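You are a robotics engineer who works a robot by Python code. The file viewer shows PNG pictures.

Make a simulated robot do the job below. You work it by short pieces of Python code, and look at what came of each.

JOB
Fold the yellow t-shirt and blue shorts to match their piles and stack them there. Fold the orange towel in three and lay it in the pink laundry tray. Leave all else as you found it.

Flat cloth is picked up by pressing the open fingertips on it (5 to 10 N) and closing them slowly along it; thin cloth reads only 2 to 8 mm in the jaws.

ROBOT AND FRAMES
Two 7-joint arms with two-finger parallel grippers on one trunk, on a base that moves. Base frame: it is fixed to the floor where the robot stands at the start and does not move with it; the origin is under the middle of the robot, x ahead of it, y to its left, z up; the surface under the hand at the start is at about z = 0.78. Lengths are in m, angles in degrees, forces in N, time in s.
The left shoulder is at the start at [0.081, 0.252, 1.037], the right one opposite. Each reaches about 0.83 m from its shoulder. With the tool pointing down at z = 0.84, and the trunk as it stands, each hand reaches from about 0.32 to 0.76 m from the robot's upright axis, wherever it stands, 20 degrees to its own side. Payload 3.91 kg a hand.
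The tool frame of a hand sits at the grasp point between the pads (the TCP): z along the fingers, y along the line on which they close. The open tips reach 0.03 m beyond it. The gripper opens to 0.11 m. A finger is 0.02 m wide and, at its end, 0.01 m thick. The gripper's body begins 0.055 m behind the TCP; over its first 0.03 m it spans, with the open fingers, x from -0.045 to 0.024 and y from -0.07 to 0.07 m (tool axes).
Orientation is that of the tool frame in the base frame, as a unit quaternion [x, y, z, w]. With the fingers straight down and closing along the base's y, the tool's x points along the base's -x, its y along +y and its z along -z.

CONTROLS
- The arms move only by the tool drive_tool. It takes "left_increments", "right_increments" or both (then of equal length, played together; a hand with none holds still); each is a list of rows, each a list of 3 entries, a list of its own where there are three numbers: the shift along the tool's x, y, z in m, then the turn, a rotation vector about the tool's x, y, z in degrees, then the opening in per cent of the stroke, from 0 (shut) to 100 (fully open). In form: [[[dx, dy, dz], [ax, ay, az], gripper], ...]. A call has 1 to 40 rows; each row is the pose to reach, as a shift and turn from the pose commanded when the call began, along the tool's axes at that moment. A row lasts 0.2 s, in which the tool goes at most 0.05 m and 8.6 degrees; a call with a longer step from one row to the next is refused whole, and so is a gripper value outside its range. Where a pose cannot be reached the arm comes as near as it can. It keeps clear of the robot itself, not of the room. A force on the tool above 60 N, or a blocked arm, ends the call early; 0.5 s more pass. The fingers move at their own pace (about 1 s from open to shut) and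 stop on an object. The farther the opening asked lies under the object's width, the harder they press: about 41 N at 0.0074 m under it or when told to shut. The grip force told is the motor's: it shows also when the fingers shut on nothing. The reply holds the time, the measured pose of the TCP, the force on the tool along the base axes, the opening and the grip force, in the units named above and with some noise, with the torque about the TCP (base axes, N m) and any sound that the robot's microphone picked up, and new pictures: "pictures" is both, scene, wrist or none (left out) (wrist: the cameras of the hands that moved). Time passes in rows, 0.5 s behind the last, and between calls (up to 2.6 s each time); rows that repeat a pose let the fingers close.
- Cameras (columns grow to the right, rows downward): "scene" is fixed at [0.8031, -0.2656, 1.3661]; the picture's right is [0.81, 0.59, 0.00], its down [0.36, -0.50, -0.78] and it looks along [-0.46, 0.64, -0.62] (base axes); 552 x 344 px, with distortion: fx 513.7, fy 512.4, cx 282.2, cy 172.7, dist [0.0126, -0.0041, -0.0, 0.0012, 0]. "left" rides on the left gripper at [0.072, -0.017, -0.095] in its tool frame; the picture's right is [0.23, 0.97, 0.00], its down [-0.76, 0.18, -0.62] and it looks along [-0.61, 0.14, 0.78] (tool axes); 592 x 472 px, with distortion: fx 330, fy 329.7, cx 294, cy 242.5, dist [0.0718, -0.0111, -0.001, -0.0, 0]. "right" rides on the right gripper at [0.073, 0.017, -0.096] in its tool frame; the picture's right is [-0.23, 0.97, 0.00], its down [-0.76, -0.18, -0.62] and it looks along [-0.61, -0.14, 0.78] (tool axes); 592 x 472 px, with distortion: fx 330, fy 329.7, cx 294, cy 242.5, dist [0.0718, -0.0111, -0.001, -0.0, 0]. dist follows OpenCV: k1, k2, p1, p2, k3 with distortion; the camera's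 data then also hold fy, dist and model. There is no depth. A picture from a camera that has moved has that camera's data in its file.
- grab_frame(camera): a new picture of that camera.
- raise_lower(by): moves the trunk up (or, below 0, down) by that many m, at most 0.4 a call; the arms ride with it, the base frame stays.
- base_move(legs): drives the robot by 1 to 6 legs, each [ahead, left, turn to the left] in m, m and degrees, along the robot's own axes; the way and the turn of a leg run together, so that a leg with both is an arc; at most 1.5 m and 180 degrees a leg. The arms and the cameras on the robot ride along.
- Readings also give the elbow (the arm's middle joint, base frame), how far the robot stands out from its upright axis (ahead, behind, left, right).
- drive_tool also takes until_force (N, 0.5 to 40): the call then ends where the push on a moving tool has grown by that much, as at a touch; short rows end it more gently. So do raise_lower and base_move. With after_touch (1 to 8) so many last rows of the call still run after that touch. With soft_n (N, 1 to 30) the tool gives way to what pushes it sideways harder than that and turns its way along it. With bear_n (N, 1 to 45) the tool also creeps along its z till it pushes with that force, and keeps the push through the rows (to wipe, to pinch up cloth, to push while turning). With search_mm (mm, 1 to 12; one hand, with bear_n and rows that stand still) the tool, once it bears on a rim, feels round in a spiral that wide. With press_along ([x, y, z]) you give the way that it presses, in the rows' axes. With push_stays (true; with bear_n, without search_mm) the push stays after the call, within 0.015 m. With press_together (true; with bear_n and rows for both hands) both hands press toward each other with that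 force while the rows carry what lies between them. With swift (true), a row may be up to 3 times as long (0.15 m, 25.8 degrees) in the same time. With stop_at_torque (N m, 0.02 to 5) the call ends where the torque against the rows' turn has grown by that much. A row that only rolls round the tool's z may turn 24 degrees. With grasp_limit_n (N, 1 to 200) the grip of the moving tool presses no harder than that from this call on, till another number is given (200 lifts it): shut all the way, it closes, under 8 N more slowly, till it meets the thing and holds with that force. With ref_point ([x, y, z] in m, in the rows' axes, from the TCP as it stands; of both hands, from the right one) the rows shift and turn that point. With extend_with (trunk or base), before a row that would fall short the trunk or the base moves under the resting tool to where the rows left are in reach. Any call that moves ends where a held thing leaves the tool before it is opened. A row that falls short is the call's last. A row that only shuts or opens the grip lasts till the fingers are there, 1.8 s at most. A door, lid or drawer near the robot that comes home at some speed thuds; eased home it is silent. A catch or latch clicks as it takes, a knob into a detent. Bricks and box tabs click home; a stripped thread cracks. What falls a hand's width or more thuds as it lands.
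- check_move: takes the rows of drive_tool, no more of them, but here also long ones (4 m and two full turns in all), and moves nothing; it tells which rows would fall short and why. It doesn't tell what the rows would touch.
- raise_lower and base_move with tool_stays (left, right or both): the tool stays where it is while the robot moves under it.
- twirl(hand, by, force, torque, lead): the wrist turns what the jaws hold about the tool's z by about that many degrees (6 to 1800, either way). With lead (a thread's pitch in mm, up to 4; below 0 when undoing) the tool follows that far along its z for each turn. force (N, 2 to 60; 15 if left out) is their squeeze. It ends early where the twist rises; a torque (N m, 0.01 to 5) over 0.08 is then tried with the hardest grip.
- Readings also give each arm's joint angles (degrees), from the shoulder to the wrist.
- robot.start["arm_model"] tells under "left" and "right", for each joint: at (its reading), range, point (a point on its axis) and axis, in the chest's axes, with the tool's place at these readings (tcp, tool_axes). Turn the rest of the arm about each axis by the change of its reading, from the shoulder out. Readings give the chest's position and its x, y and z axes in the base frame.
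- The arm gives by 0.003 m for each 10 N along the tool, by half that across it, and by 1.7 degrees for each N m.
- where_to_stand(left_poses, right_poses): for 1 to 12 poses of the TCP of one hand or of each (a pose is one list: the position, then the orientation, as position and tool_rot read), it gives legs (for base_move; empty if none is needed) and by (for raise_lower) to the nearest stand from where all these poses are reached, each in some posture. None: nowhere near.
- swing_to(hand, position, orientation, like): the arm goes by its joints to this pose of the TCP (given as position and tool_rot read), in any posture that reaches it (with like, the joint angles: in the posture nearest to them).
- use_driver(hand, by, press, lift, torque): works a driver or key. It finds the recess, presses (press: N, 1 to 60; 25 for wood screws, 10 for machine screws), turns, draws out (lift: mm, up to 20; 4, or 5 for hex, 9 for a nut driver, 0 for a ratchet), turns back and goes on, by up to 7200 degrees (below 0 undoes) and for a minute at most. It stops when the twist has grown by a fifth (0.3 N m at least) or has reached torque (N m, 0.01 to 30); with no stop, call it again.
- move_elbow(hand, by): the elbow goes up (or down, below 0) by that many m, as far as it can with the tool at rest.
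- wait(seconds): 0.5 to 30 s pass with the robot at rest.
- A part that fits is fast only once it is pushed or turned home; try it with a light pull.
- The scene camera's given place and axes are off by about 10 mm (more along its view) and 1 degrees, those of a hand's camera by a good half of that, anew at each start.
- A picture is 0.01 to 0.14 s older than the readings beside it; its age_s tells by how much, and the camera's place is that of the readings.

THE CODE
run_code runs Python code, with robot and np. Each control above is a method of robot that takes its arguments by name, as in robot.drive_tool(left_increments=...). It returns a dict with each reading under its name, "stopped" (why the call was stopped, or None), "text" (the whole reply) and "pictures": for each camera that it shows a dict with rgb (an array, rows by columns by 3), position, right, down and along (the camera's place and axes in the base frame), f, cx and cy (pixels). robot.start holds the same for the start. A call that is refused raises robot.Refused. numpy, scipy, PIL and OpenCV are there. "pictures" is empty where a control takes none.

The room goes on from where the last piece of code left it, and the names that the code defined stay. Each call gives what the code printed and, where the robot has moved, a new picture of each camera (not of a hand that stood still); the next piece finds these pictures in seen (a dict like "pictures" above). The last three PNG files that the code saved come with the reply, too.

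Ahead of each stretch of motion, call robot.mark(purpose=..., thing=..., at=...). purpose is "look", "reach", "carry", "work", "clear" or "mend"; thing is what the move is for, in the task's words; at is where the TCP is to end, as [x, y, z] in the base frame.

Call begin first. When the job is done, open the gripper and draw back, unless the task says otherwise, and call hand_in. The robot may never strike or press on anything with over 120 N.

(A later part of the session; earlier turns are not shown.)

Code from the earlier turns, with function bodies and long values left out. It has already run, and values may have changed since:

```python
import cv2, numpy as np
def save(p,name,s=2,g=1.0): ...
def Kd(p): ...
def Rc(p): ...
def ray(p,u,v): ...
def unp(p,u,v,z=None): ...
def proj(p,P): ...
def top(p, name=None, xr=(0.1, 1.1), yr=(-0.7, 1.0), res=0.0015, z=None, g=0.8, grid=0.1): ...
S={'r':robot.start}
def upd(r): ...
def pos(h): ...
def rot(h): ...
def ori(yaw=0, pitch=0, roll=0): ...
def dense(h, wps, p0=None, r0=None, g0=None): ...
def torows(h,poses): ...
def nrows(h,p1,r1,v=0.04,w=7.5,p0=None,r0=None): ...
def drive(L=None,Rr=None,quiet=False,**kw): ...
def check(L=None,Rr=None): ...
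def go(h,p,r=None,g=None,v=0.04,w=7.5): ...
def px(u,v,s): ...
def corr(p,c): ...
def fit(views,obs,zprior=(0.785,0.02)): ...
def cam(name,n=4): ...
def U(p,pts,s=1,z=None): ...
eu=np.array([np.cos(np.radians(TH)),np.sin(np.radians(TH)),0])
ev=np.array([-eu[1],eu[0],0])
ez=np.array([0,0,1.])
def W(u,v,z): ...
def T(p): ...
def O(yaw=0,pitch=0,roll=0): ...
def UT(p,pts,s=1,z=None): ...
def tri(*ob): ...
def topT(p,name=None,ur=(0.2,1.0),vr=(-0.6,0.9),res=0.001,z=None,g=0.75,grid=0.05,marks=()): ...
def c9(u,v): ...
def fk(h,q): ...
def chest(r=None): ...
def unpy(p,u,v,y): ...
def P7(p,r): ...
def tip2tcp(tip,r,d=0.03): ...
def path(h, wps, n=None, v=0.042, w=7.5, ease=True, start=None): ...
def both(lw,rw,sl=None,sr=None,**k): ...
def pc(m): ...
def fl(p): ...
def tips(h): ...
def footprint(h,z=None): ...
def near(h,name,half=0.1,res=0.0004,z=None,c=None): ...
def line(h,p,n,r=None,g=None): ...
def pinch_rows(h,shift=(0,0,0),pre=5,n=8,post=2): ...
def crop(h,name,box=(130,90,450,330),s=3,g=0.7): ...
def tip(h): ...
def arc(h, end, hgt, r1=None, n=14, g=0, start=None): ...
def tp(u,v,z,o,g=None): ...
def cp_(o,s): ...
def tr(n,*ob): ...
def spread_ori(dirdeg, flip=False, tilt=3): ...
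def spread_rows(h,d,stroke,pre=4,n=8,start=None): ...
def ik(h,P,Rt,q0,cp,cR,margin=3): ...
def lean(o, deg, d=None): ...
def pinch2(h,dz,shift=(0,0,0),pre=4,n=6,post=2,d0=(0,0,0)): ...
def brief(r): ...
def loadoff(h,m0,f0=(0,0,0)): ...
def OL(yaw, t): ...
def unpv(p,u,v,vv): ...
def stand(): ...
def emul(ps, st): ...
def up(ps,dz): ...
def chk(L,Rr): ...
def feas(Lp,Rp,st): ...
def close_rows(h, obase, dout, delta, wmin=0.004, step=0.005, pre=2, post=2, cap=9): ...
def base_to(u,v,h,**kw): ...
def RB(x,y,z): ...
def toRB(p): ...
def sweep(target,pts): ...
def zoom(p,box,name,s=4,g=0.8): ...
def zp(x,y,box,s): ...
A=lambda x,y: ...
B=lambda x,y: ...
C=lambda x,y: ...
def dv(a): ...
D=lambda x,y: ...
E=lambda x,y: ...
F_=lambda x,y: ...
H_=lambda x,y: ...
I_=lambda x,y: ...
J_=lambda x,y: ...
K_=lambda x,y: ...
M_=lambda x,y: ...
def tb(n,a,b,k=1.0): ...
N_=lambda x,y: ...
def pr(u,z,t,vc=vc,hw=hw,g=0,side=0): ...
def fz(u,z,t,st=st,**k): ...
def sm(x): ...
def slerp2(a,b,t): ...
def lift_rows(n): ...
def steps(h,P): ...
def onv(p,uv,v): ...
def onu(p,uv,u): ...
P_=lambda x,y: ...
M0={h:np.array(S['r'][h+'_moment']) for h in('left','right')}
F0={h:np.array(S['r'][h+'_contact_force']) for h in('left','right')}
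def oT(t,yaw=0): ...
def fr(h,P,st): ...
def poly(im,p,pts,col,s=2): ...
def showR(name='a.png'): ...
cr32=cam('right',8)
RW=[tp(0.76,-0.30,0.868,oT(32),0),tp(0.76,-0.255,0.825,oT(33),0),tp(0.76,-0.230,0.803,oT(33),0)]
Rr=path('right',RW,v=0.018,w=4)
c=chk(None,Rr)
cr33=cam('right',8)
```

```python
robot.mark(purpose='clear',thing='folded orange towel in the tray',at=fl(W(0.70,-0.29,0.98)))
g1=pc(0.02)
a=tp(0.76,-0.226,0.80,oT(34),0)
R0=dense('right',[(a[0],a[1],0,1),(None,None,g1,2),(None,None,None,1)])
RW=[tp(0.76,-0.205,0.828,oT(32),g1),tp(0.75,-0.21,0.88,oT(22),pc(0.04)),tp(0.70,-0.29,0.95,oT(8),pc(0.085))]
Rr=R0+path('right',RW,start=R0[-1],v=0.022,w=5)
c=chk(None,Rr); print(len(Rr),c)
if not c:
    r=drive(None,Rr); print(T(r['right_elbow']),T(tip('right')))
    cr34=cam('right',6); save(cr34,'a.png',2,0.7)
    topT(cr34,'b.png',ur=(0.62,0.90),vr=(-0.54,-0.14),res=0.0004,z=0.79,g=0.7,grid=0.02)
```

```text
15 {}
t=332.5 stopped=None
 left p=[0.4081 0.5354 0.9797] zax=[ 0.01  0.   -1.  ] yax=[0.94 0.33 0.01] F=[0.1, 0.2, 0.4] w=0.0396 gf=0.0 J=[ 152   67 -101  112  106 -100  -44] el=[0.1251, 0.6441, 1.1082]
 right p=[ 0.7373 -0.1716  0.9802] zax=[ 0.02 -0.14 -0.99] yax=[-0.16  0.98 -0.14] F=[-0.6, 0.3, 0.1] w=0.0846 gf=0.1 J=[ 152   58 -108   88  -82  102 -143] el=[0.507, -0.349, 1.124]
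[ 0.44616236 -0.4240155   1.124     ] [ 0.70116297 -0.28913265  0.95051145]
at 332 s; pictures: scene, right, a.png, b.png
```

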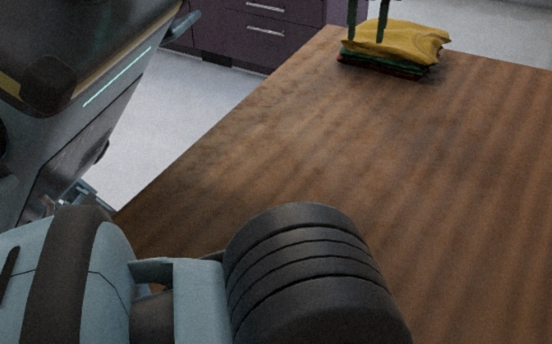

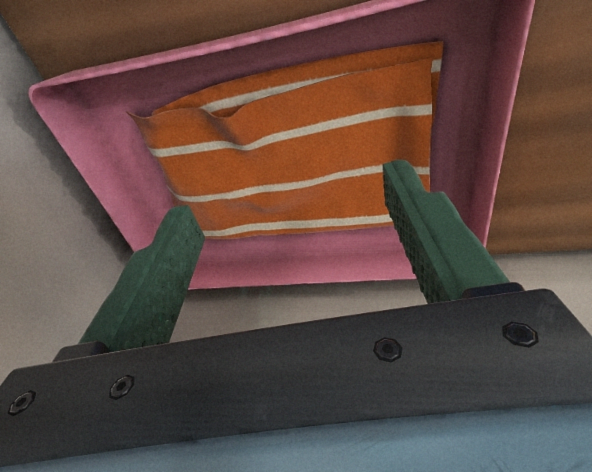

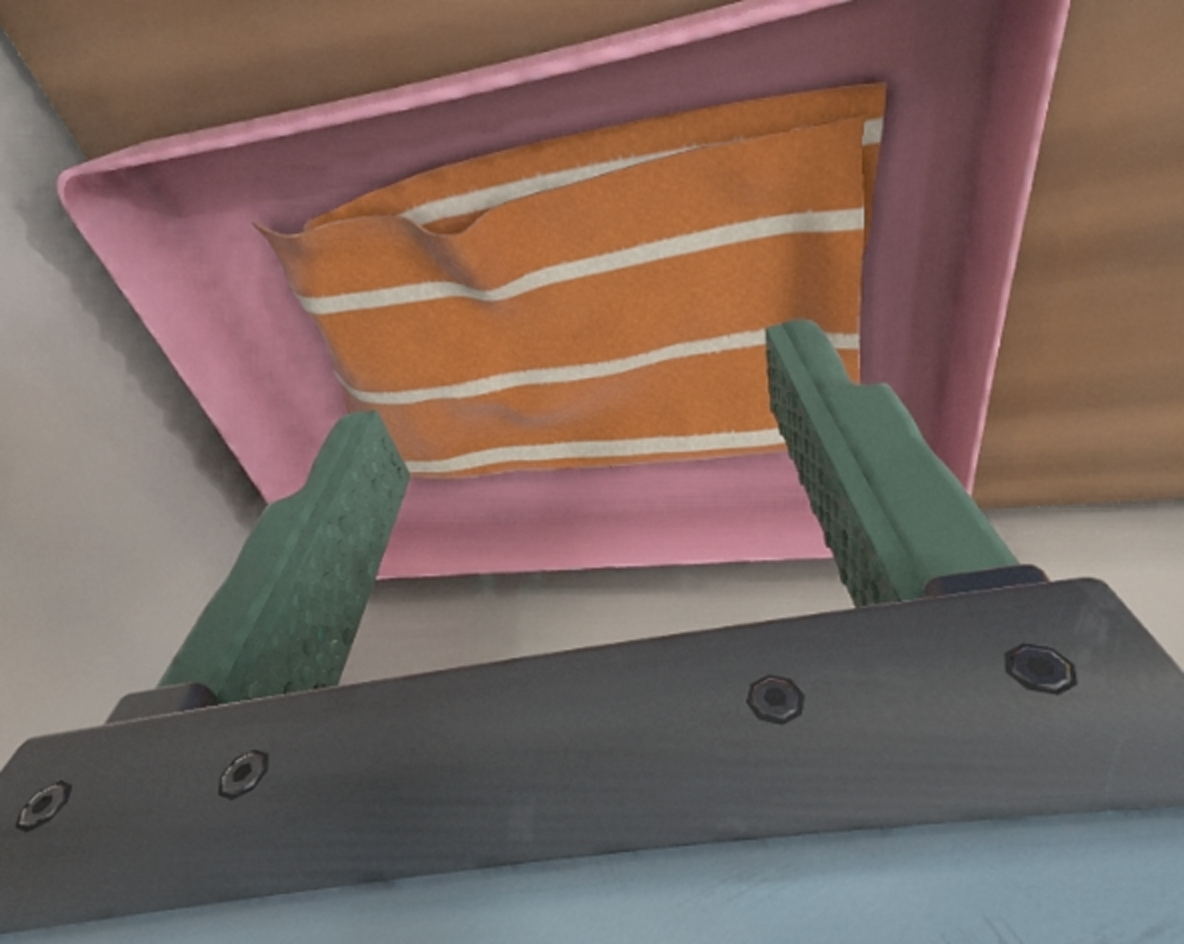

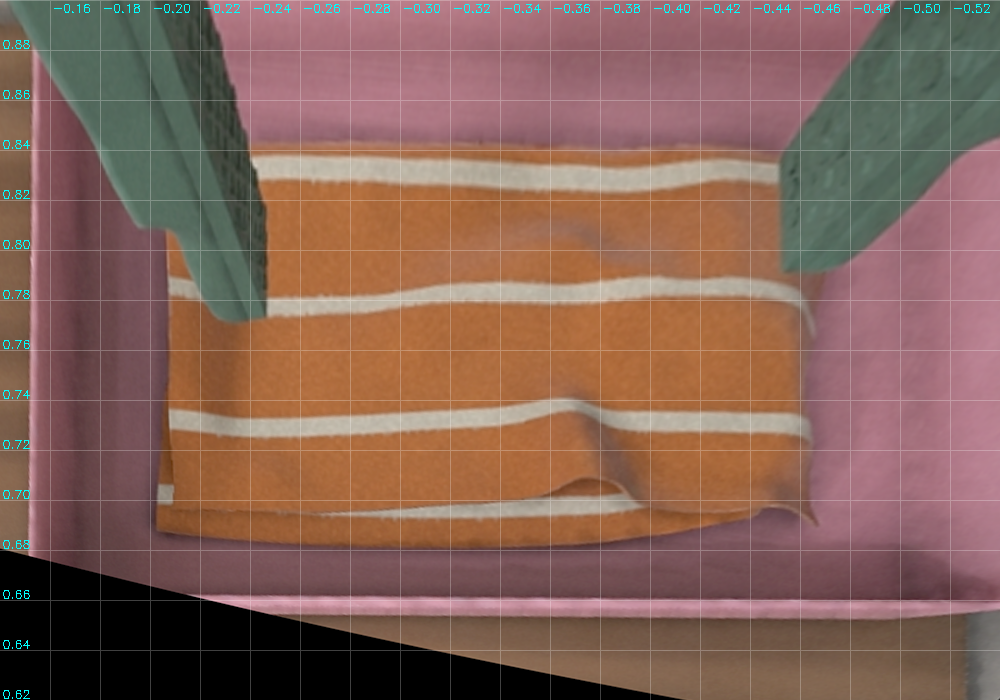

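```python
cr34=cam('right',12)
zoom(cr34,(105,70,275,250),'a.png',7,0.7)
Q_=lambda x,y: zp(x,y,(0,0),4)
tr('ripple',(cr33,Q_(185,335)),(cr34,C(447,233)))
tr('s1 ridge',(cr33,Q_(455,535)),(cr34,C(490,295)))
tr('s1 end',(cr33,Q_(85,468)),(cr34,C(308,305)))
tr('s2 end',(cr33,Q_(295,738)),(cr34,C(350,392)))
tr('s1 end b',(cr32,zp(250,300,(180,0),5)),(cr34,C(308,305)))
print(T(cr34['position']))
```

```text
ripple [ 0.704 -0.369  0.813] [np.float64(4.7), np.float64(2.8)]
s1 ridge [ 0.738 -0.366  0.796] [np.float64(3.5), np.float64(2.3)]
s1 end [ 0.724 -0.447  0.809] [np.float64(1.8), np.float64(1.3)]
s2 end [ 0.776 -0.451  0.806] [np.float64(6.0), np.float64(4.6)]
s1 end b [ 0.705 -0.399  0.885] [np.float64(22.5), np.float64(14.0)]
[ 0.63130616 -0.25285684  1.07445827]
at 332 s; pictures: a.png
```

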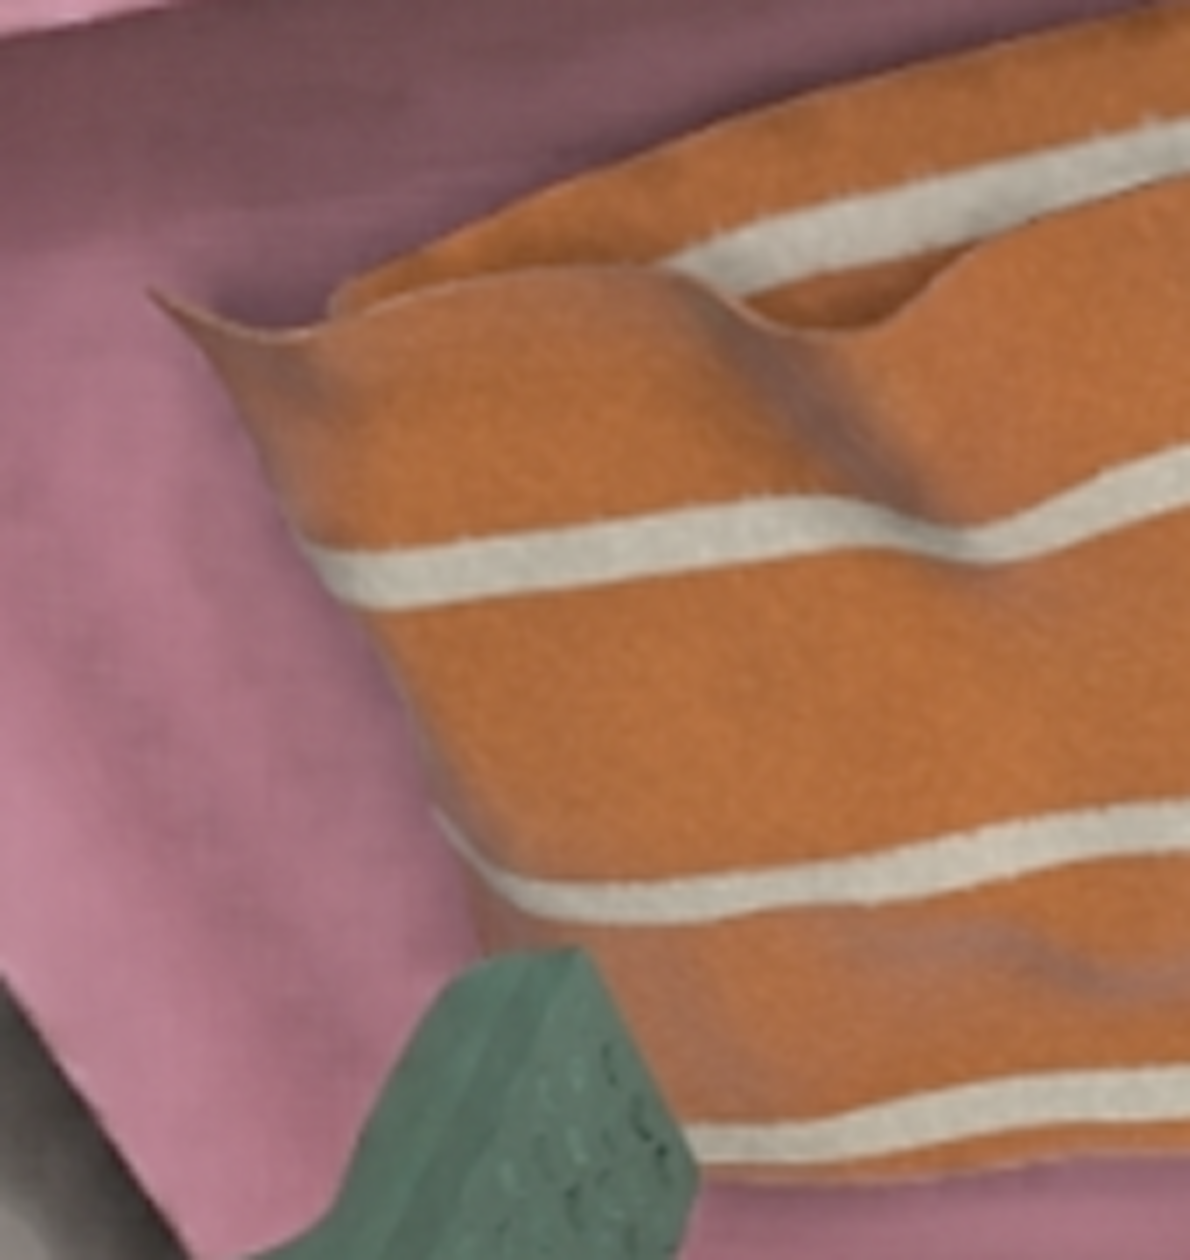

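```python
def oN(roll=0,pitch=0): return lean(lean(O(-90),pitch),roll,-ev)
def elbow_worst(st,u,v,z,o):
    h=np.radians(st[2]);S_=np.array([st[0]+0.081*np.cos(h)+0.252*np.sin(h),st[1]+0.081*np.sin(h)-0.252*np.cos(h),1.037])
    w=np.array([u,v,z])-0.22*T(o.apply([0,0,1]));d=np.linalg.norm(w-S_);a=(d*d+0.335**2-0.305**2)/(2*d);off=np.sqrt(max(0.335**2-a*a,0));e=(w-S_)/d
    return round(d,3),round(S_[1]+a*e[1]-off*np.sqrt(1-e[1]**2),3)
print(elbow_worst(stand(),0.701,-0.289,0.95,oT(8)),elbow_worst(stand(),0.76,-0.36,0.92,oT(33)))
for st in[(0.04,0.08,10),(0.06,0.07,10),(0.05,0.09,10),(0.10,0.14,10)]:
    Q=[(0.69,-0.385,0.87,oN()),(0.695,-0.385,0.785,oN()),(0.72,-0.375,0.83,oN(15,10)),(0.73,-0.365,0.875,oN(32,15)),(0.705,-0.385,0.80,oN(5,25)),(0.72,-0.44,0.79,oN())]
    P=[tp(0.68,-0.30,0.92,O(-45),30)]+[tp(*q,30) for q in Q]
    print(st,fr('right',P,st)[0],[elbow_worst(st,*q) for q in Q])
```

```text
(np.float64(0.501), np.float64(-0.427)) (np.float64(0.545), np.float64(-0.387))
(0.04, 0.08, 10) [] [(np.float64(0.577), np.float64(-0.403)), (np.float64(0.58), np.float64(-0.4)), (np.float64(0.544), np.float64(-0.402)), (np.float64(0.519), np.float64(-0.39)), (np.float64(0.498), np.float64(-0.45)), (np.float64(0.626), np.float64(-0.363))]
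(0.06, 0.07, 10) [] [(np.float64(0.555), np.float64(-0.427)), (np.float64(0.558), np.float64(-0.425)), (np.float64(0.522), np.float64(-0.424)), (np.float64(0.498), np.float64(-0.409)), (np.float64(0.476), np.float64(-0.468)), (np.float64(0.604), np.float64(-0.403))]
(0.05, 0.09, 10) [] [(np.float64(0.572), np.float64(-0.401)), (np.float64(0.575), np.float64(-0.399)), (np.float64(0.537), np.float64(-0.401)), (np.float64(0.511), np.float64(-0.39)), (np.float64(0.494), np.float64(-0.446)), (np.float64(0.622), np.float64(-0.366))]
(0.1, 0.14, 10) [] [(np.float64(0.552), np.float64(-0.386)), (np.float64(0.555), np.float64(-0.384)), (np.float64(0.51), np.float64(-0.388)), (np.float64(0.477), np.float64(-0.381)), (np.float64(0.477), np.float64(-0.417)), (np.float64(0.606), np.float64(-0.361))]
at 332 s; pictures: scene
```

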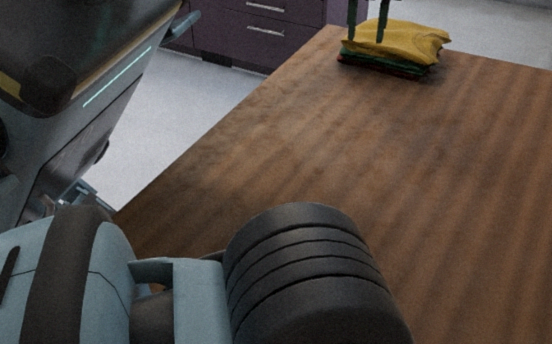

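```python
robot.mark(purpose='mend',thing='orange towel (tucked-under end in the tray)',at=fl(W(0.695,-0.385,0.815)))
s0=stand(); r=base_to(s0[0],0.14,s0[2]); print(T(tip('right')),T(tip('left')))
Rr=path('right',[tp(0.70,-0.30,0.915,O(-50),pc(0.06)),tp(0.697,-0.38,0.855,oN(),pc(0.04))],v=0.03,w=7.5)
c=chk(None,Rr); print(len(Rr),c)
if not c:
    r=drive(None,Rr); print(T(r['right_elbow']),T(tip('right')))
    cr35=cam('right',6); save(cr35,'a.png',2,0.7)
    topT(cr35,'b.png',ur=(0.62,0.88),vr=(-0.54,-0.28),res=0.0003,z=0.79,g=0.7,grid=0.02,marks=footprint('right'))
```

```text
leg [0.017 0.099 0.   ] -> [0.097 0.142 9.6  ] None
[ 0.70072274 -0.18771517  0.95071145] [0.4866589  0.56637108 0.94980048]
13 {}
t=337.5 stopped=None
 left p=[0.392  0.6355 0.9799] zax=[ 0.01  0.   -1.  ] yax=[0.94 0.33 0.01] F=[0.2, 0.2, 0.1] w=0.0396 gf=0.0 J=[ 152   67 -101  112  106 -100  -44] el=[0.109, 0.745, 1.1069]
 right p=[ 0.7479 -0.2664  0.8847] zax=[ 0.  0. -1.] yax=[0.99 0.15 0.  ] F=[0.2, 0.0, -0.1] w=0.0396 gf=0.0 J=[ 144   74 -110   70  -84   91  -84] el=[0.443, -0.3129, 1.0671]
[ 0.38859759 -0.37834815  1.0671    ] [ 0.69701797 -0.38011751  0.8547    ]
at 338 s; pictures: scene, right, left, a.png, b.png
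```

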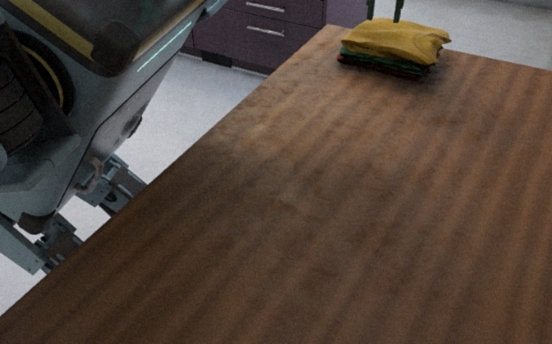

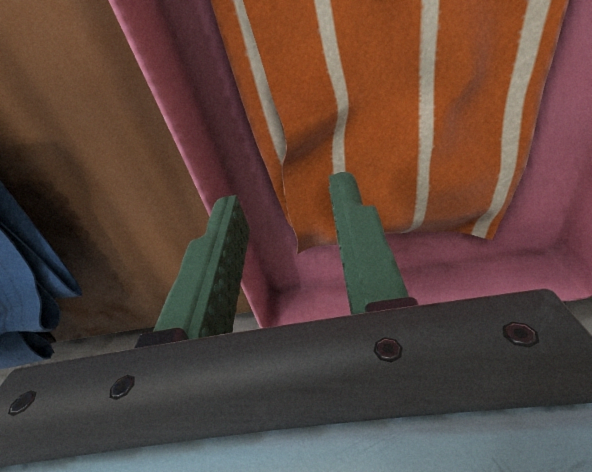

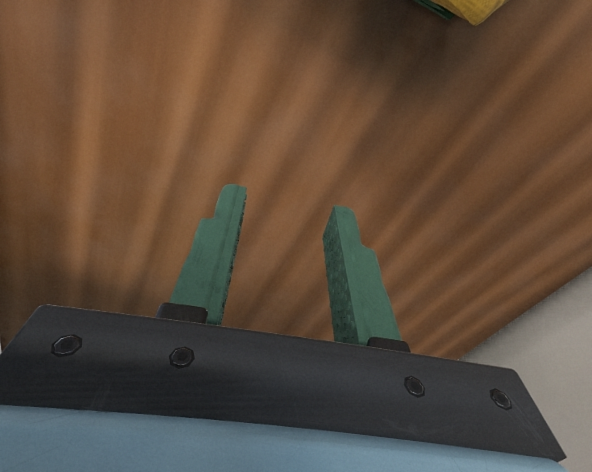

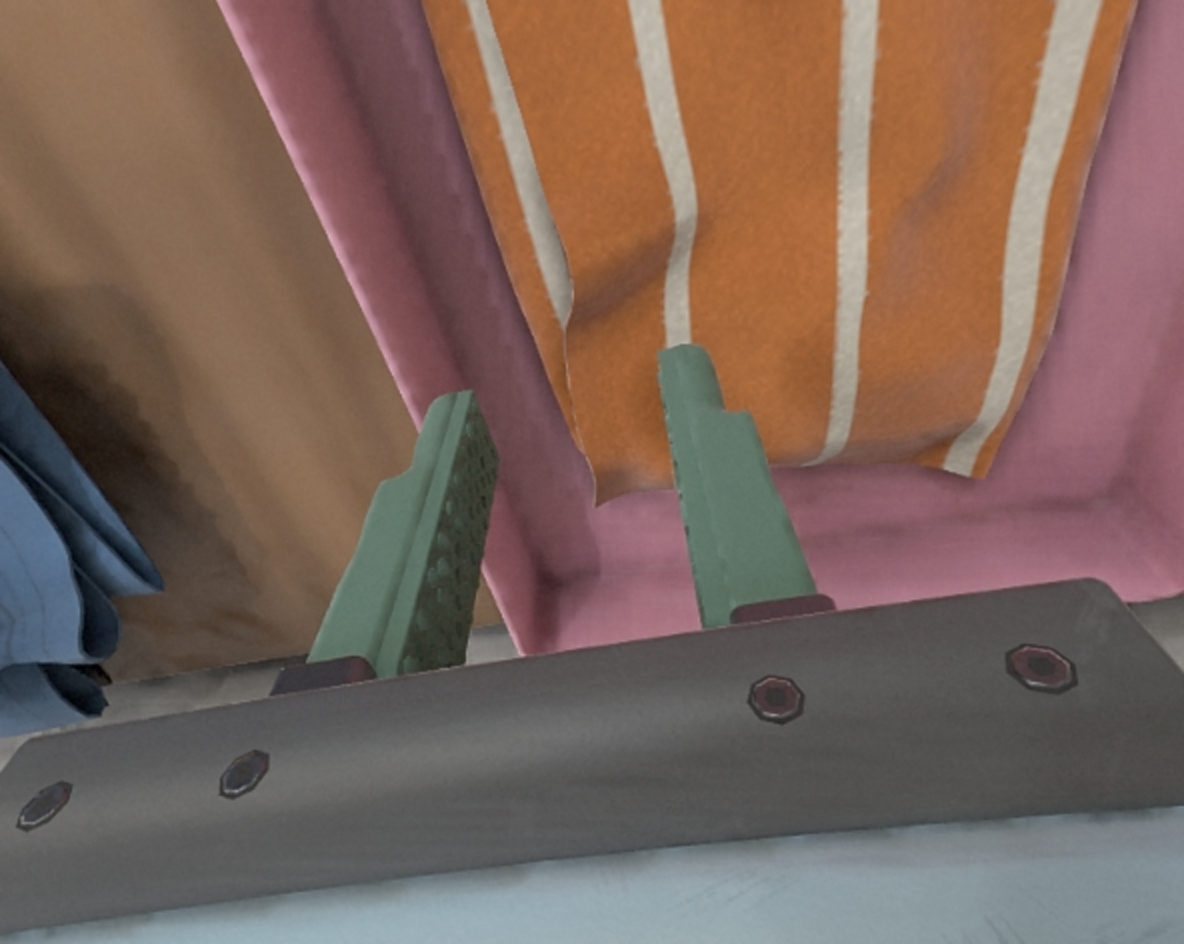

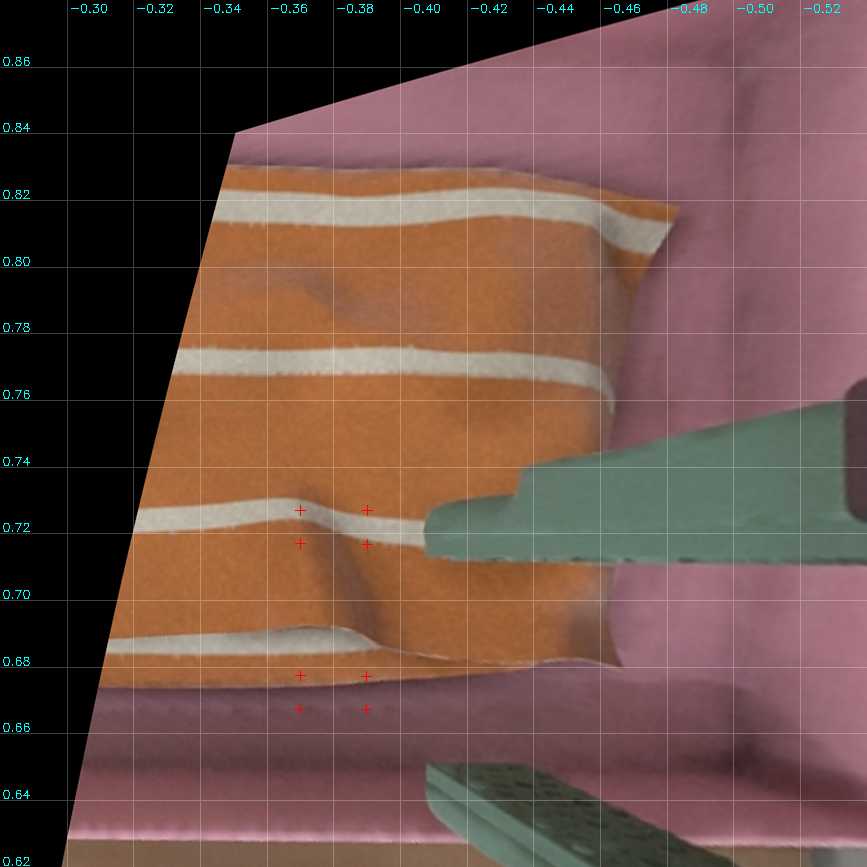

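```python
M0['right']=np.array(S['r']['right_moment']); F0['right']=np.array(S['r']['right_contact_force'])
o1=lean(O(-90),2.5)
Rr=path('right',[tp(0.691,-0.39,0.832,o1,pc(0.035)),tp(0.691,-0.391,0.792,o1,pc(0.035))],v=0.012)
c=chk(None,Rr); print(len(Rr),c)
if not c:
    r=drive(None,Rr,until_force=4)
    print(T(tip('right')))
    cr36=cam('right',3); zoom(cr36,(120,40,480,330),'a.png',3,0.7)
```

```text
6 {}
t=340.6 stopped=None
 left p=[0.392  0.6354 0.98  ] zax=[ 0.01  0.   -1.  ] yax=[0.94 0.33 0.01] F=[0.3, 0.1, 0.5] w=0.0396 gf=0.0 J=[ 152   67 -101  112  106 -100  -44] el=[0.1091, 0.7449, 1.1079]
 right p=[ 0.7424 -0.278   0.8219] zax=[ 0.04  0.   -1.  ] yax=[0.99 0.16 0.04] F=[0.1, 0.0, -0.1] w=0.0366 gf=0.1 J=[ 138   77 -114   73  -84   80  -85] el=[0.4311, -0.3239, 1.051]
[ 0.69108557 -0.39077139  0.79192887]
at 341 s; pictures: scene, right, a.png
```

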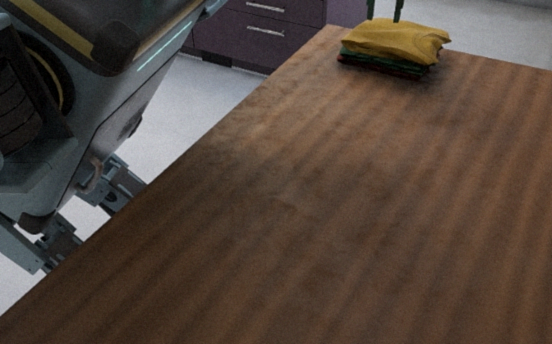

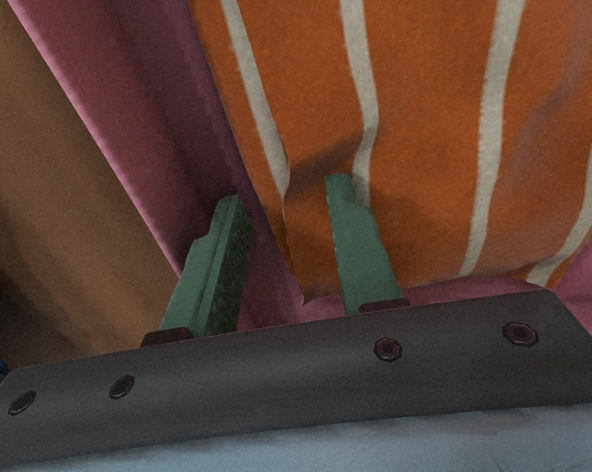

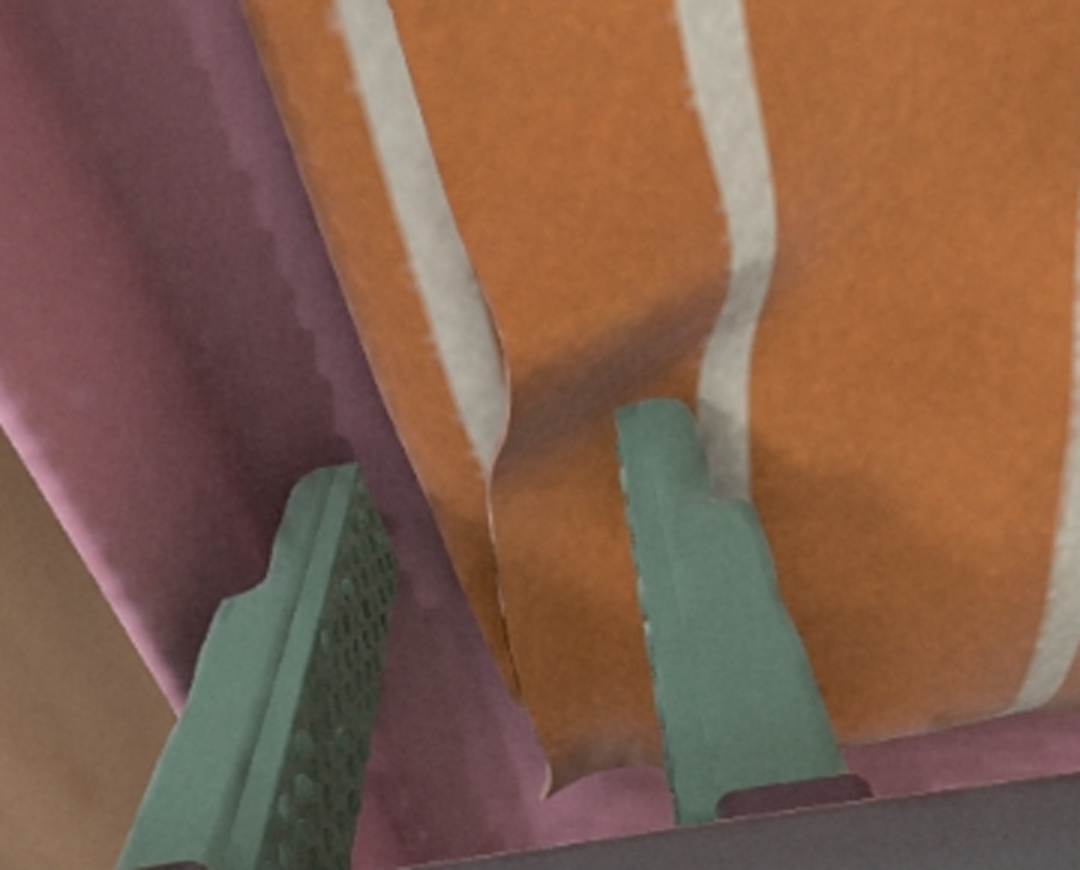

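```python
p=pos('right')-ez*0.004
r=drive(None,[(p,o1,pc(0.035))]*6,bear_n=6,quiet=True)
print(T(tip('right')),S['r']['right_contact_force'],loadoff('right',M0['right'],F0['right']))
if S['r']['right_contact_force'][2]>3:
    Rr=close_rows('right',O(-90),-eu,0.0026,pre=1,cap=7,wmin=0.006)
    r=drive(None,Rr,bear_n=6); print(T(tip('right')))
cr37=cam('right',3); save(cr37,'a.png',2,0.7)
```

```text
[ 0.6916112  -0.39069873  0.78303897] [-1.0, -1.3, 5.7] 0.027122001161896343
t=344.1 stopped=None
 left p=[0.3915 0.6357 0.98  ] zax=[ 0.01  0.   -1.  ] yax=[0.94 0.33 0.01] F=[0.3, -0.2, 0.1] w=0.0396 gf=0.1 J=[ 152   67 -101  112  106 -100  -44] el=[0.1091, 0.7449, 1.1079]
 right p=[ 0.7551 -0.2759  0.8135] zax=[ 0.11  0.02 -0.99] yax=[0.98 0.16 0.12] F=[-1.2, -0.1, 5.8] w=0.0035 gf=11.8 J=[ 136   77 -113   73  -85   74  -85] el=[0.4321, -0.324, 1.0481]
   ! left_mean force : [0.39, -0.07, 0.25]
   ! right_mean force : [-1.51, -0.26, 5.73]
[ 0.7061332  -0.3905609   0.78370377]
at 344 s; pictures: scene, right, a.png
```

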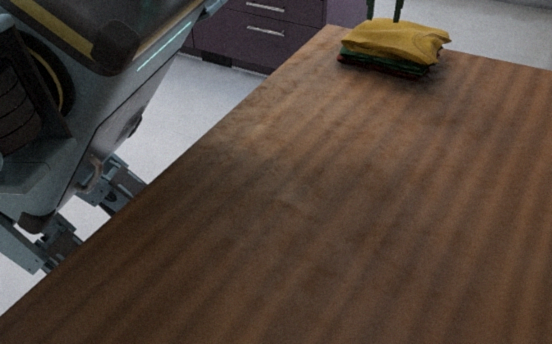

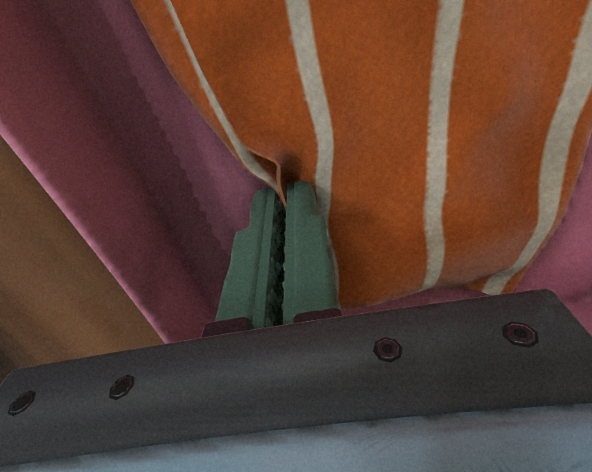

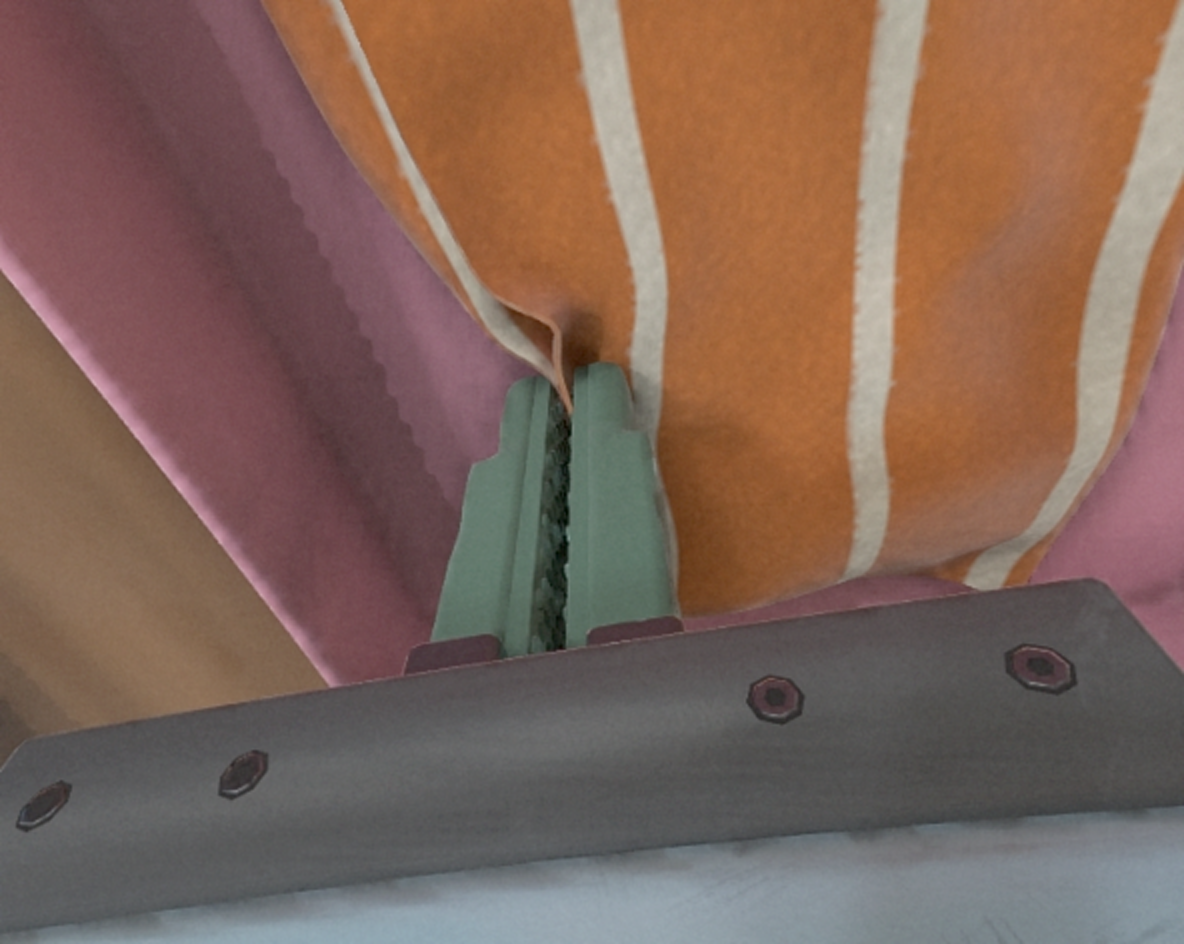

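```python
Rr=path('right',[tp(0.712,-0.388,0.815,oN(10,12),0),tp(0.733,-0.375,0.866,oN(25,18),0)],v=0.016,w=5)
c=chk(None,Rr); print(len(Rr),c)
if not c:
    r=drive(None,Rr); print(T(r['right_elbow']),T(tip('right')))
    cr38=cam('right',2); save(cr38,'a.png',2,0.7)
```

```text
6 {}
t=346.2 stopped=None
 left p=[0.392  0.6354 0.98  ] zax=[ 0.01  0.   -1.  ] yax=[0.94 0.33 0.01] F=[0.3, 0.0, 0.2] w=0.0396 gf=0.0 J=[ 152   67 -101  112  106 -100  -44] el=[0.1091, 0.7449, 1.1079]
 right p=[ 0.7718 -0.2461  0.8889] zax=[ 0.37 -0.35 -0.86] yax=[0.92 0.28 0.28] F=[-1.9, 0.0, -0.2] w=0.0032 gf=10.8 J=[ 143   77 -110   92 -116   82  -67] el=[0.4298, -0.3238, 1.0609]
[ 0.37385497 -0.38704902  1.0609    ] [ 0.7330149  -0.37592731  0.86305135]
at 346 s; pictures: scene, right, a.png
```

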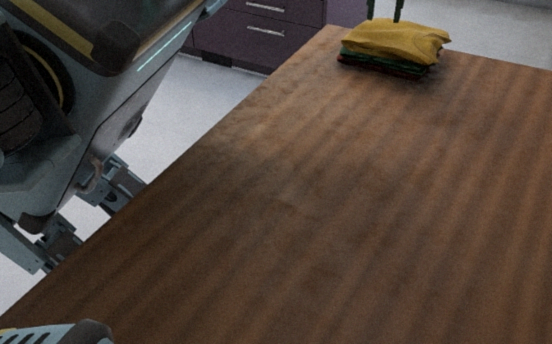

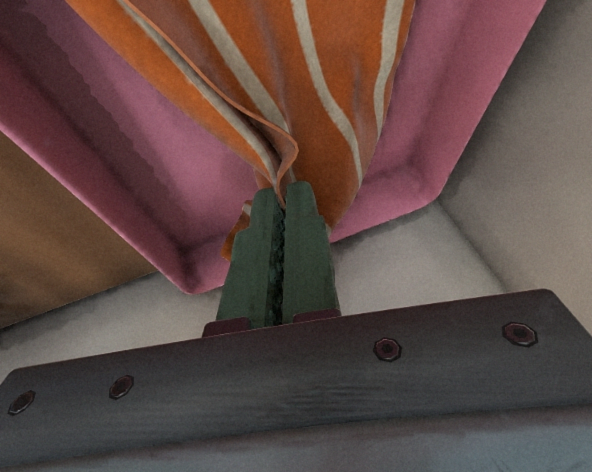

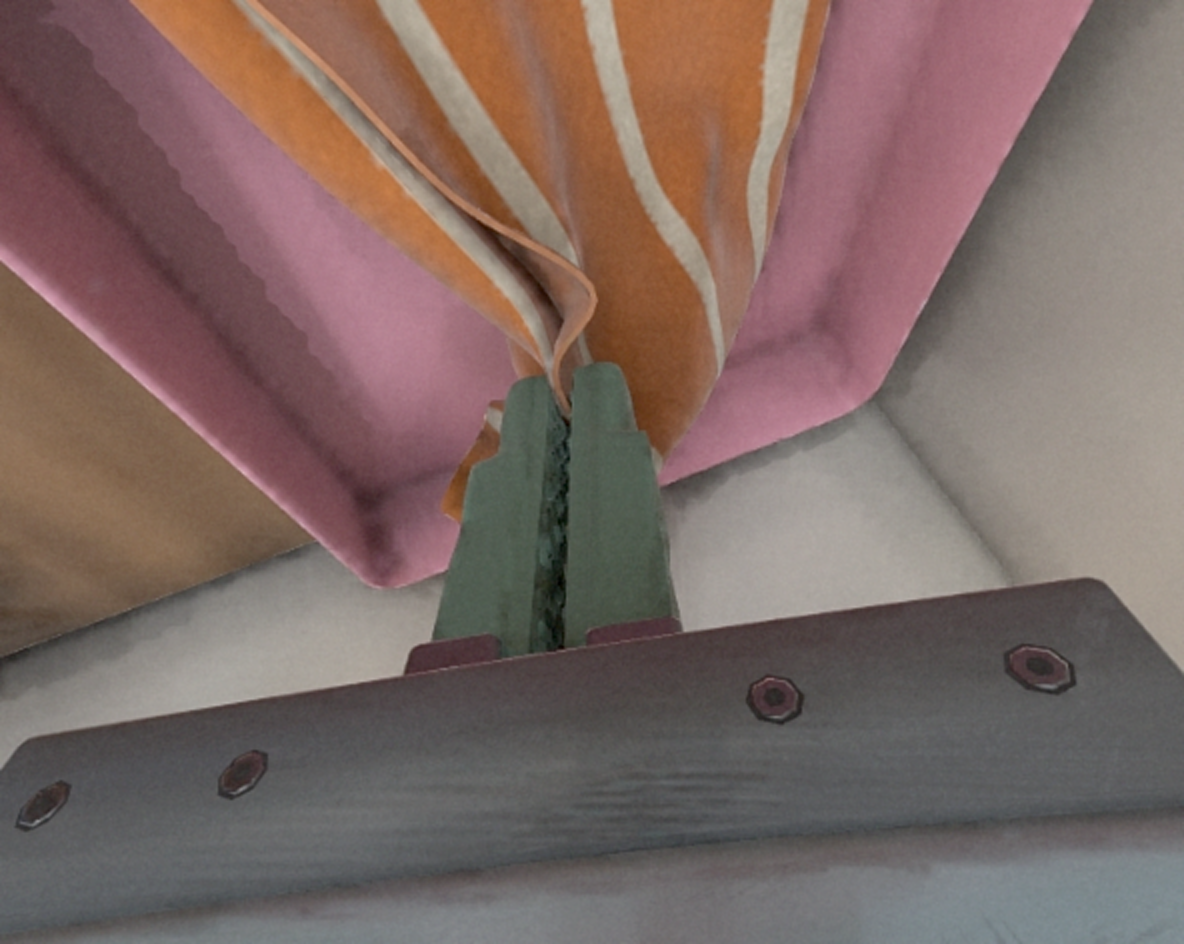

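```python
cr38=cam('right',8); zoom(cr38,(190,110,400,300),'a.png',5,0.6); print(T(cr38['position']))
for z in(0.79,0.81,0.83,0.85): print(z,[np.round(T(unp(cr38,*C(*q),z=z))[:2],3) for q in[(490,403),(443,510),(510,340),(725,365),(760,270)]])
```

```text
[ 0.71106364 -0.25789979  0.94806024]
0.79 [array([ 0.714, -0.466]), array([ 0.676, -0.532]), array([ 0.728, -0.436]), array([ 0.818, -0.498]), array([ 0.826, -0.446])]
0.81 [array([ 0.714, -0.44 ]), array([ 0.681, -0.497]), array([ 0.726, -0.414]), array([ 0.804, -0.468]), array([ 0.811, -0.422])]
0.83 [array([ 0.713, -0.414]), array([ 0.685, -0.462]), array([ 0.724, -0.391]), array([ 0.791, -0.437]), array([ 0.797, -0.398])]
0.85 [array([ 0.713, -0.387]), array([ 0.69 , -0.428]), array([ 0.722, -0.369]), array([ 0.777, -0.407]), array([ 0.782, -0.374])]
at 346 s; pictures: a.png
```

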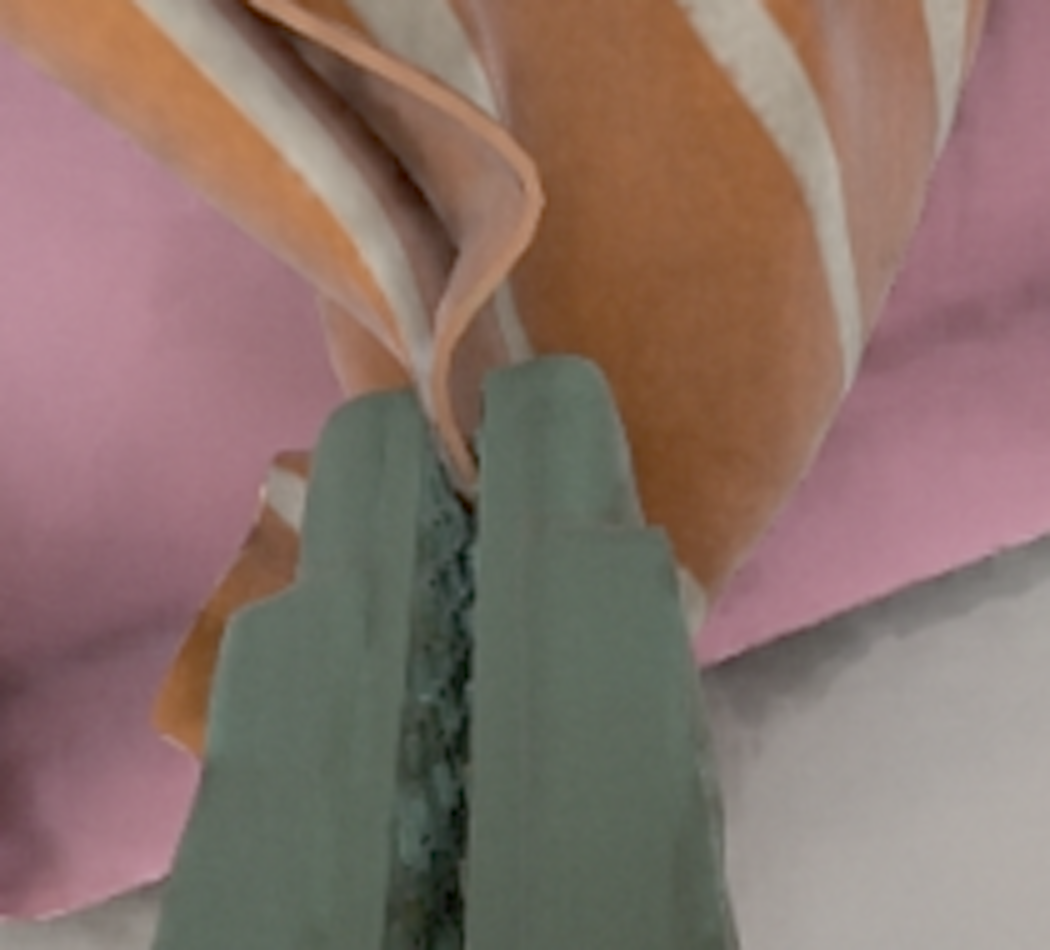

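```python
Rr=path('right',[tp(0.725,-0.356,0.846,oN(27,20),0),tp(0.711,-0.353,0.816,oN(20,22),0),tp(0.703,-0.38,0.797,oN(5,25),0)],v=0.011,w=4)
c=chk(None,Rr); print(len(Rr),c)
if not c:
    r=drive(None,Rr); print(T(r['right_elbow']),T(tip('right')))
    cr39=cam('right',4); save(cr39,'a.png',2,0.7)
    topT(cr39,'b.png',ur=(0.62,0.88),vr=(-0.54,-0.28),res=0.0003,z=0.79,g=0.7,grid=0.02)
```

```text
11 {}
t=349.4 stopped=None
 left p=[0.392  0.6355 0.9799] zax=[ 0.01  0.   -1.  ] yax=[0.94 0.33 0.01] F=[0.5, 0.0, 0.2] w=0.0396 gf=0.1 J=[ 152   67 -101  112  106 -100  -44] el=[0.1091, 0.7449, 1.1079]
 right p=[ 0.741  -0.2644  0.8243] zax=[ 0.43 -0.   -0.9 ] yax=[0.89 0.18 0.42] F=[-0.2, -0.8, 0.2] w=0.0032 gf=10.3 J=[ 136   90 -109   95 -103   60  -72] el=[0.369, -0.361, 1.0328]
[ 0.30798416 -0.41427981  1.0328    ] [ 0.70330982 -0.3792391   0.79725234]
at 349 s; pictures: scene, right, a.png, b.png
```

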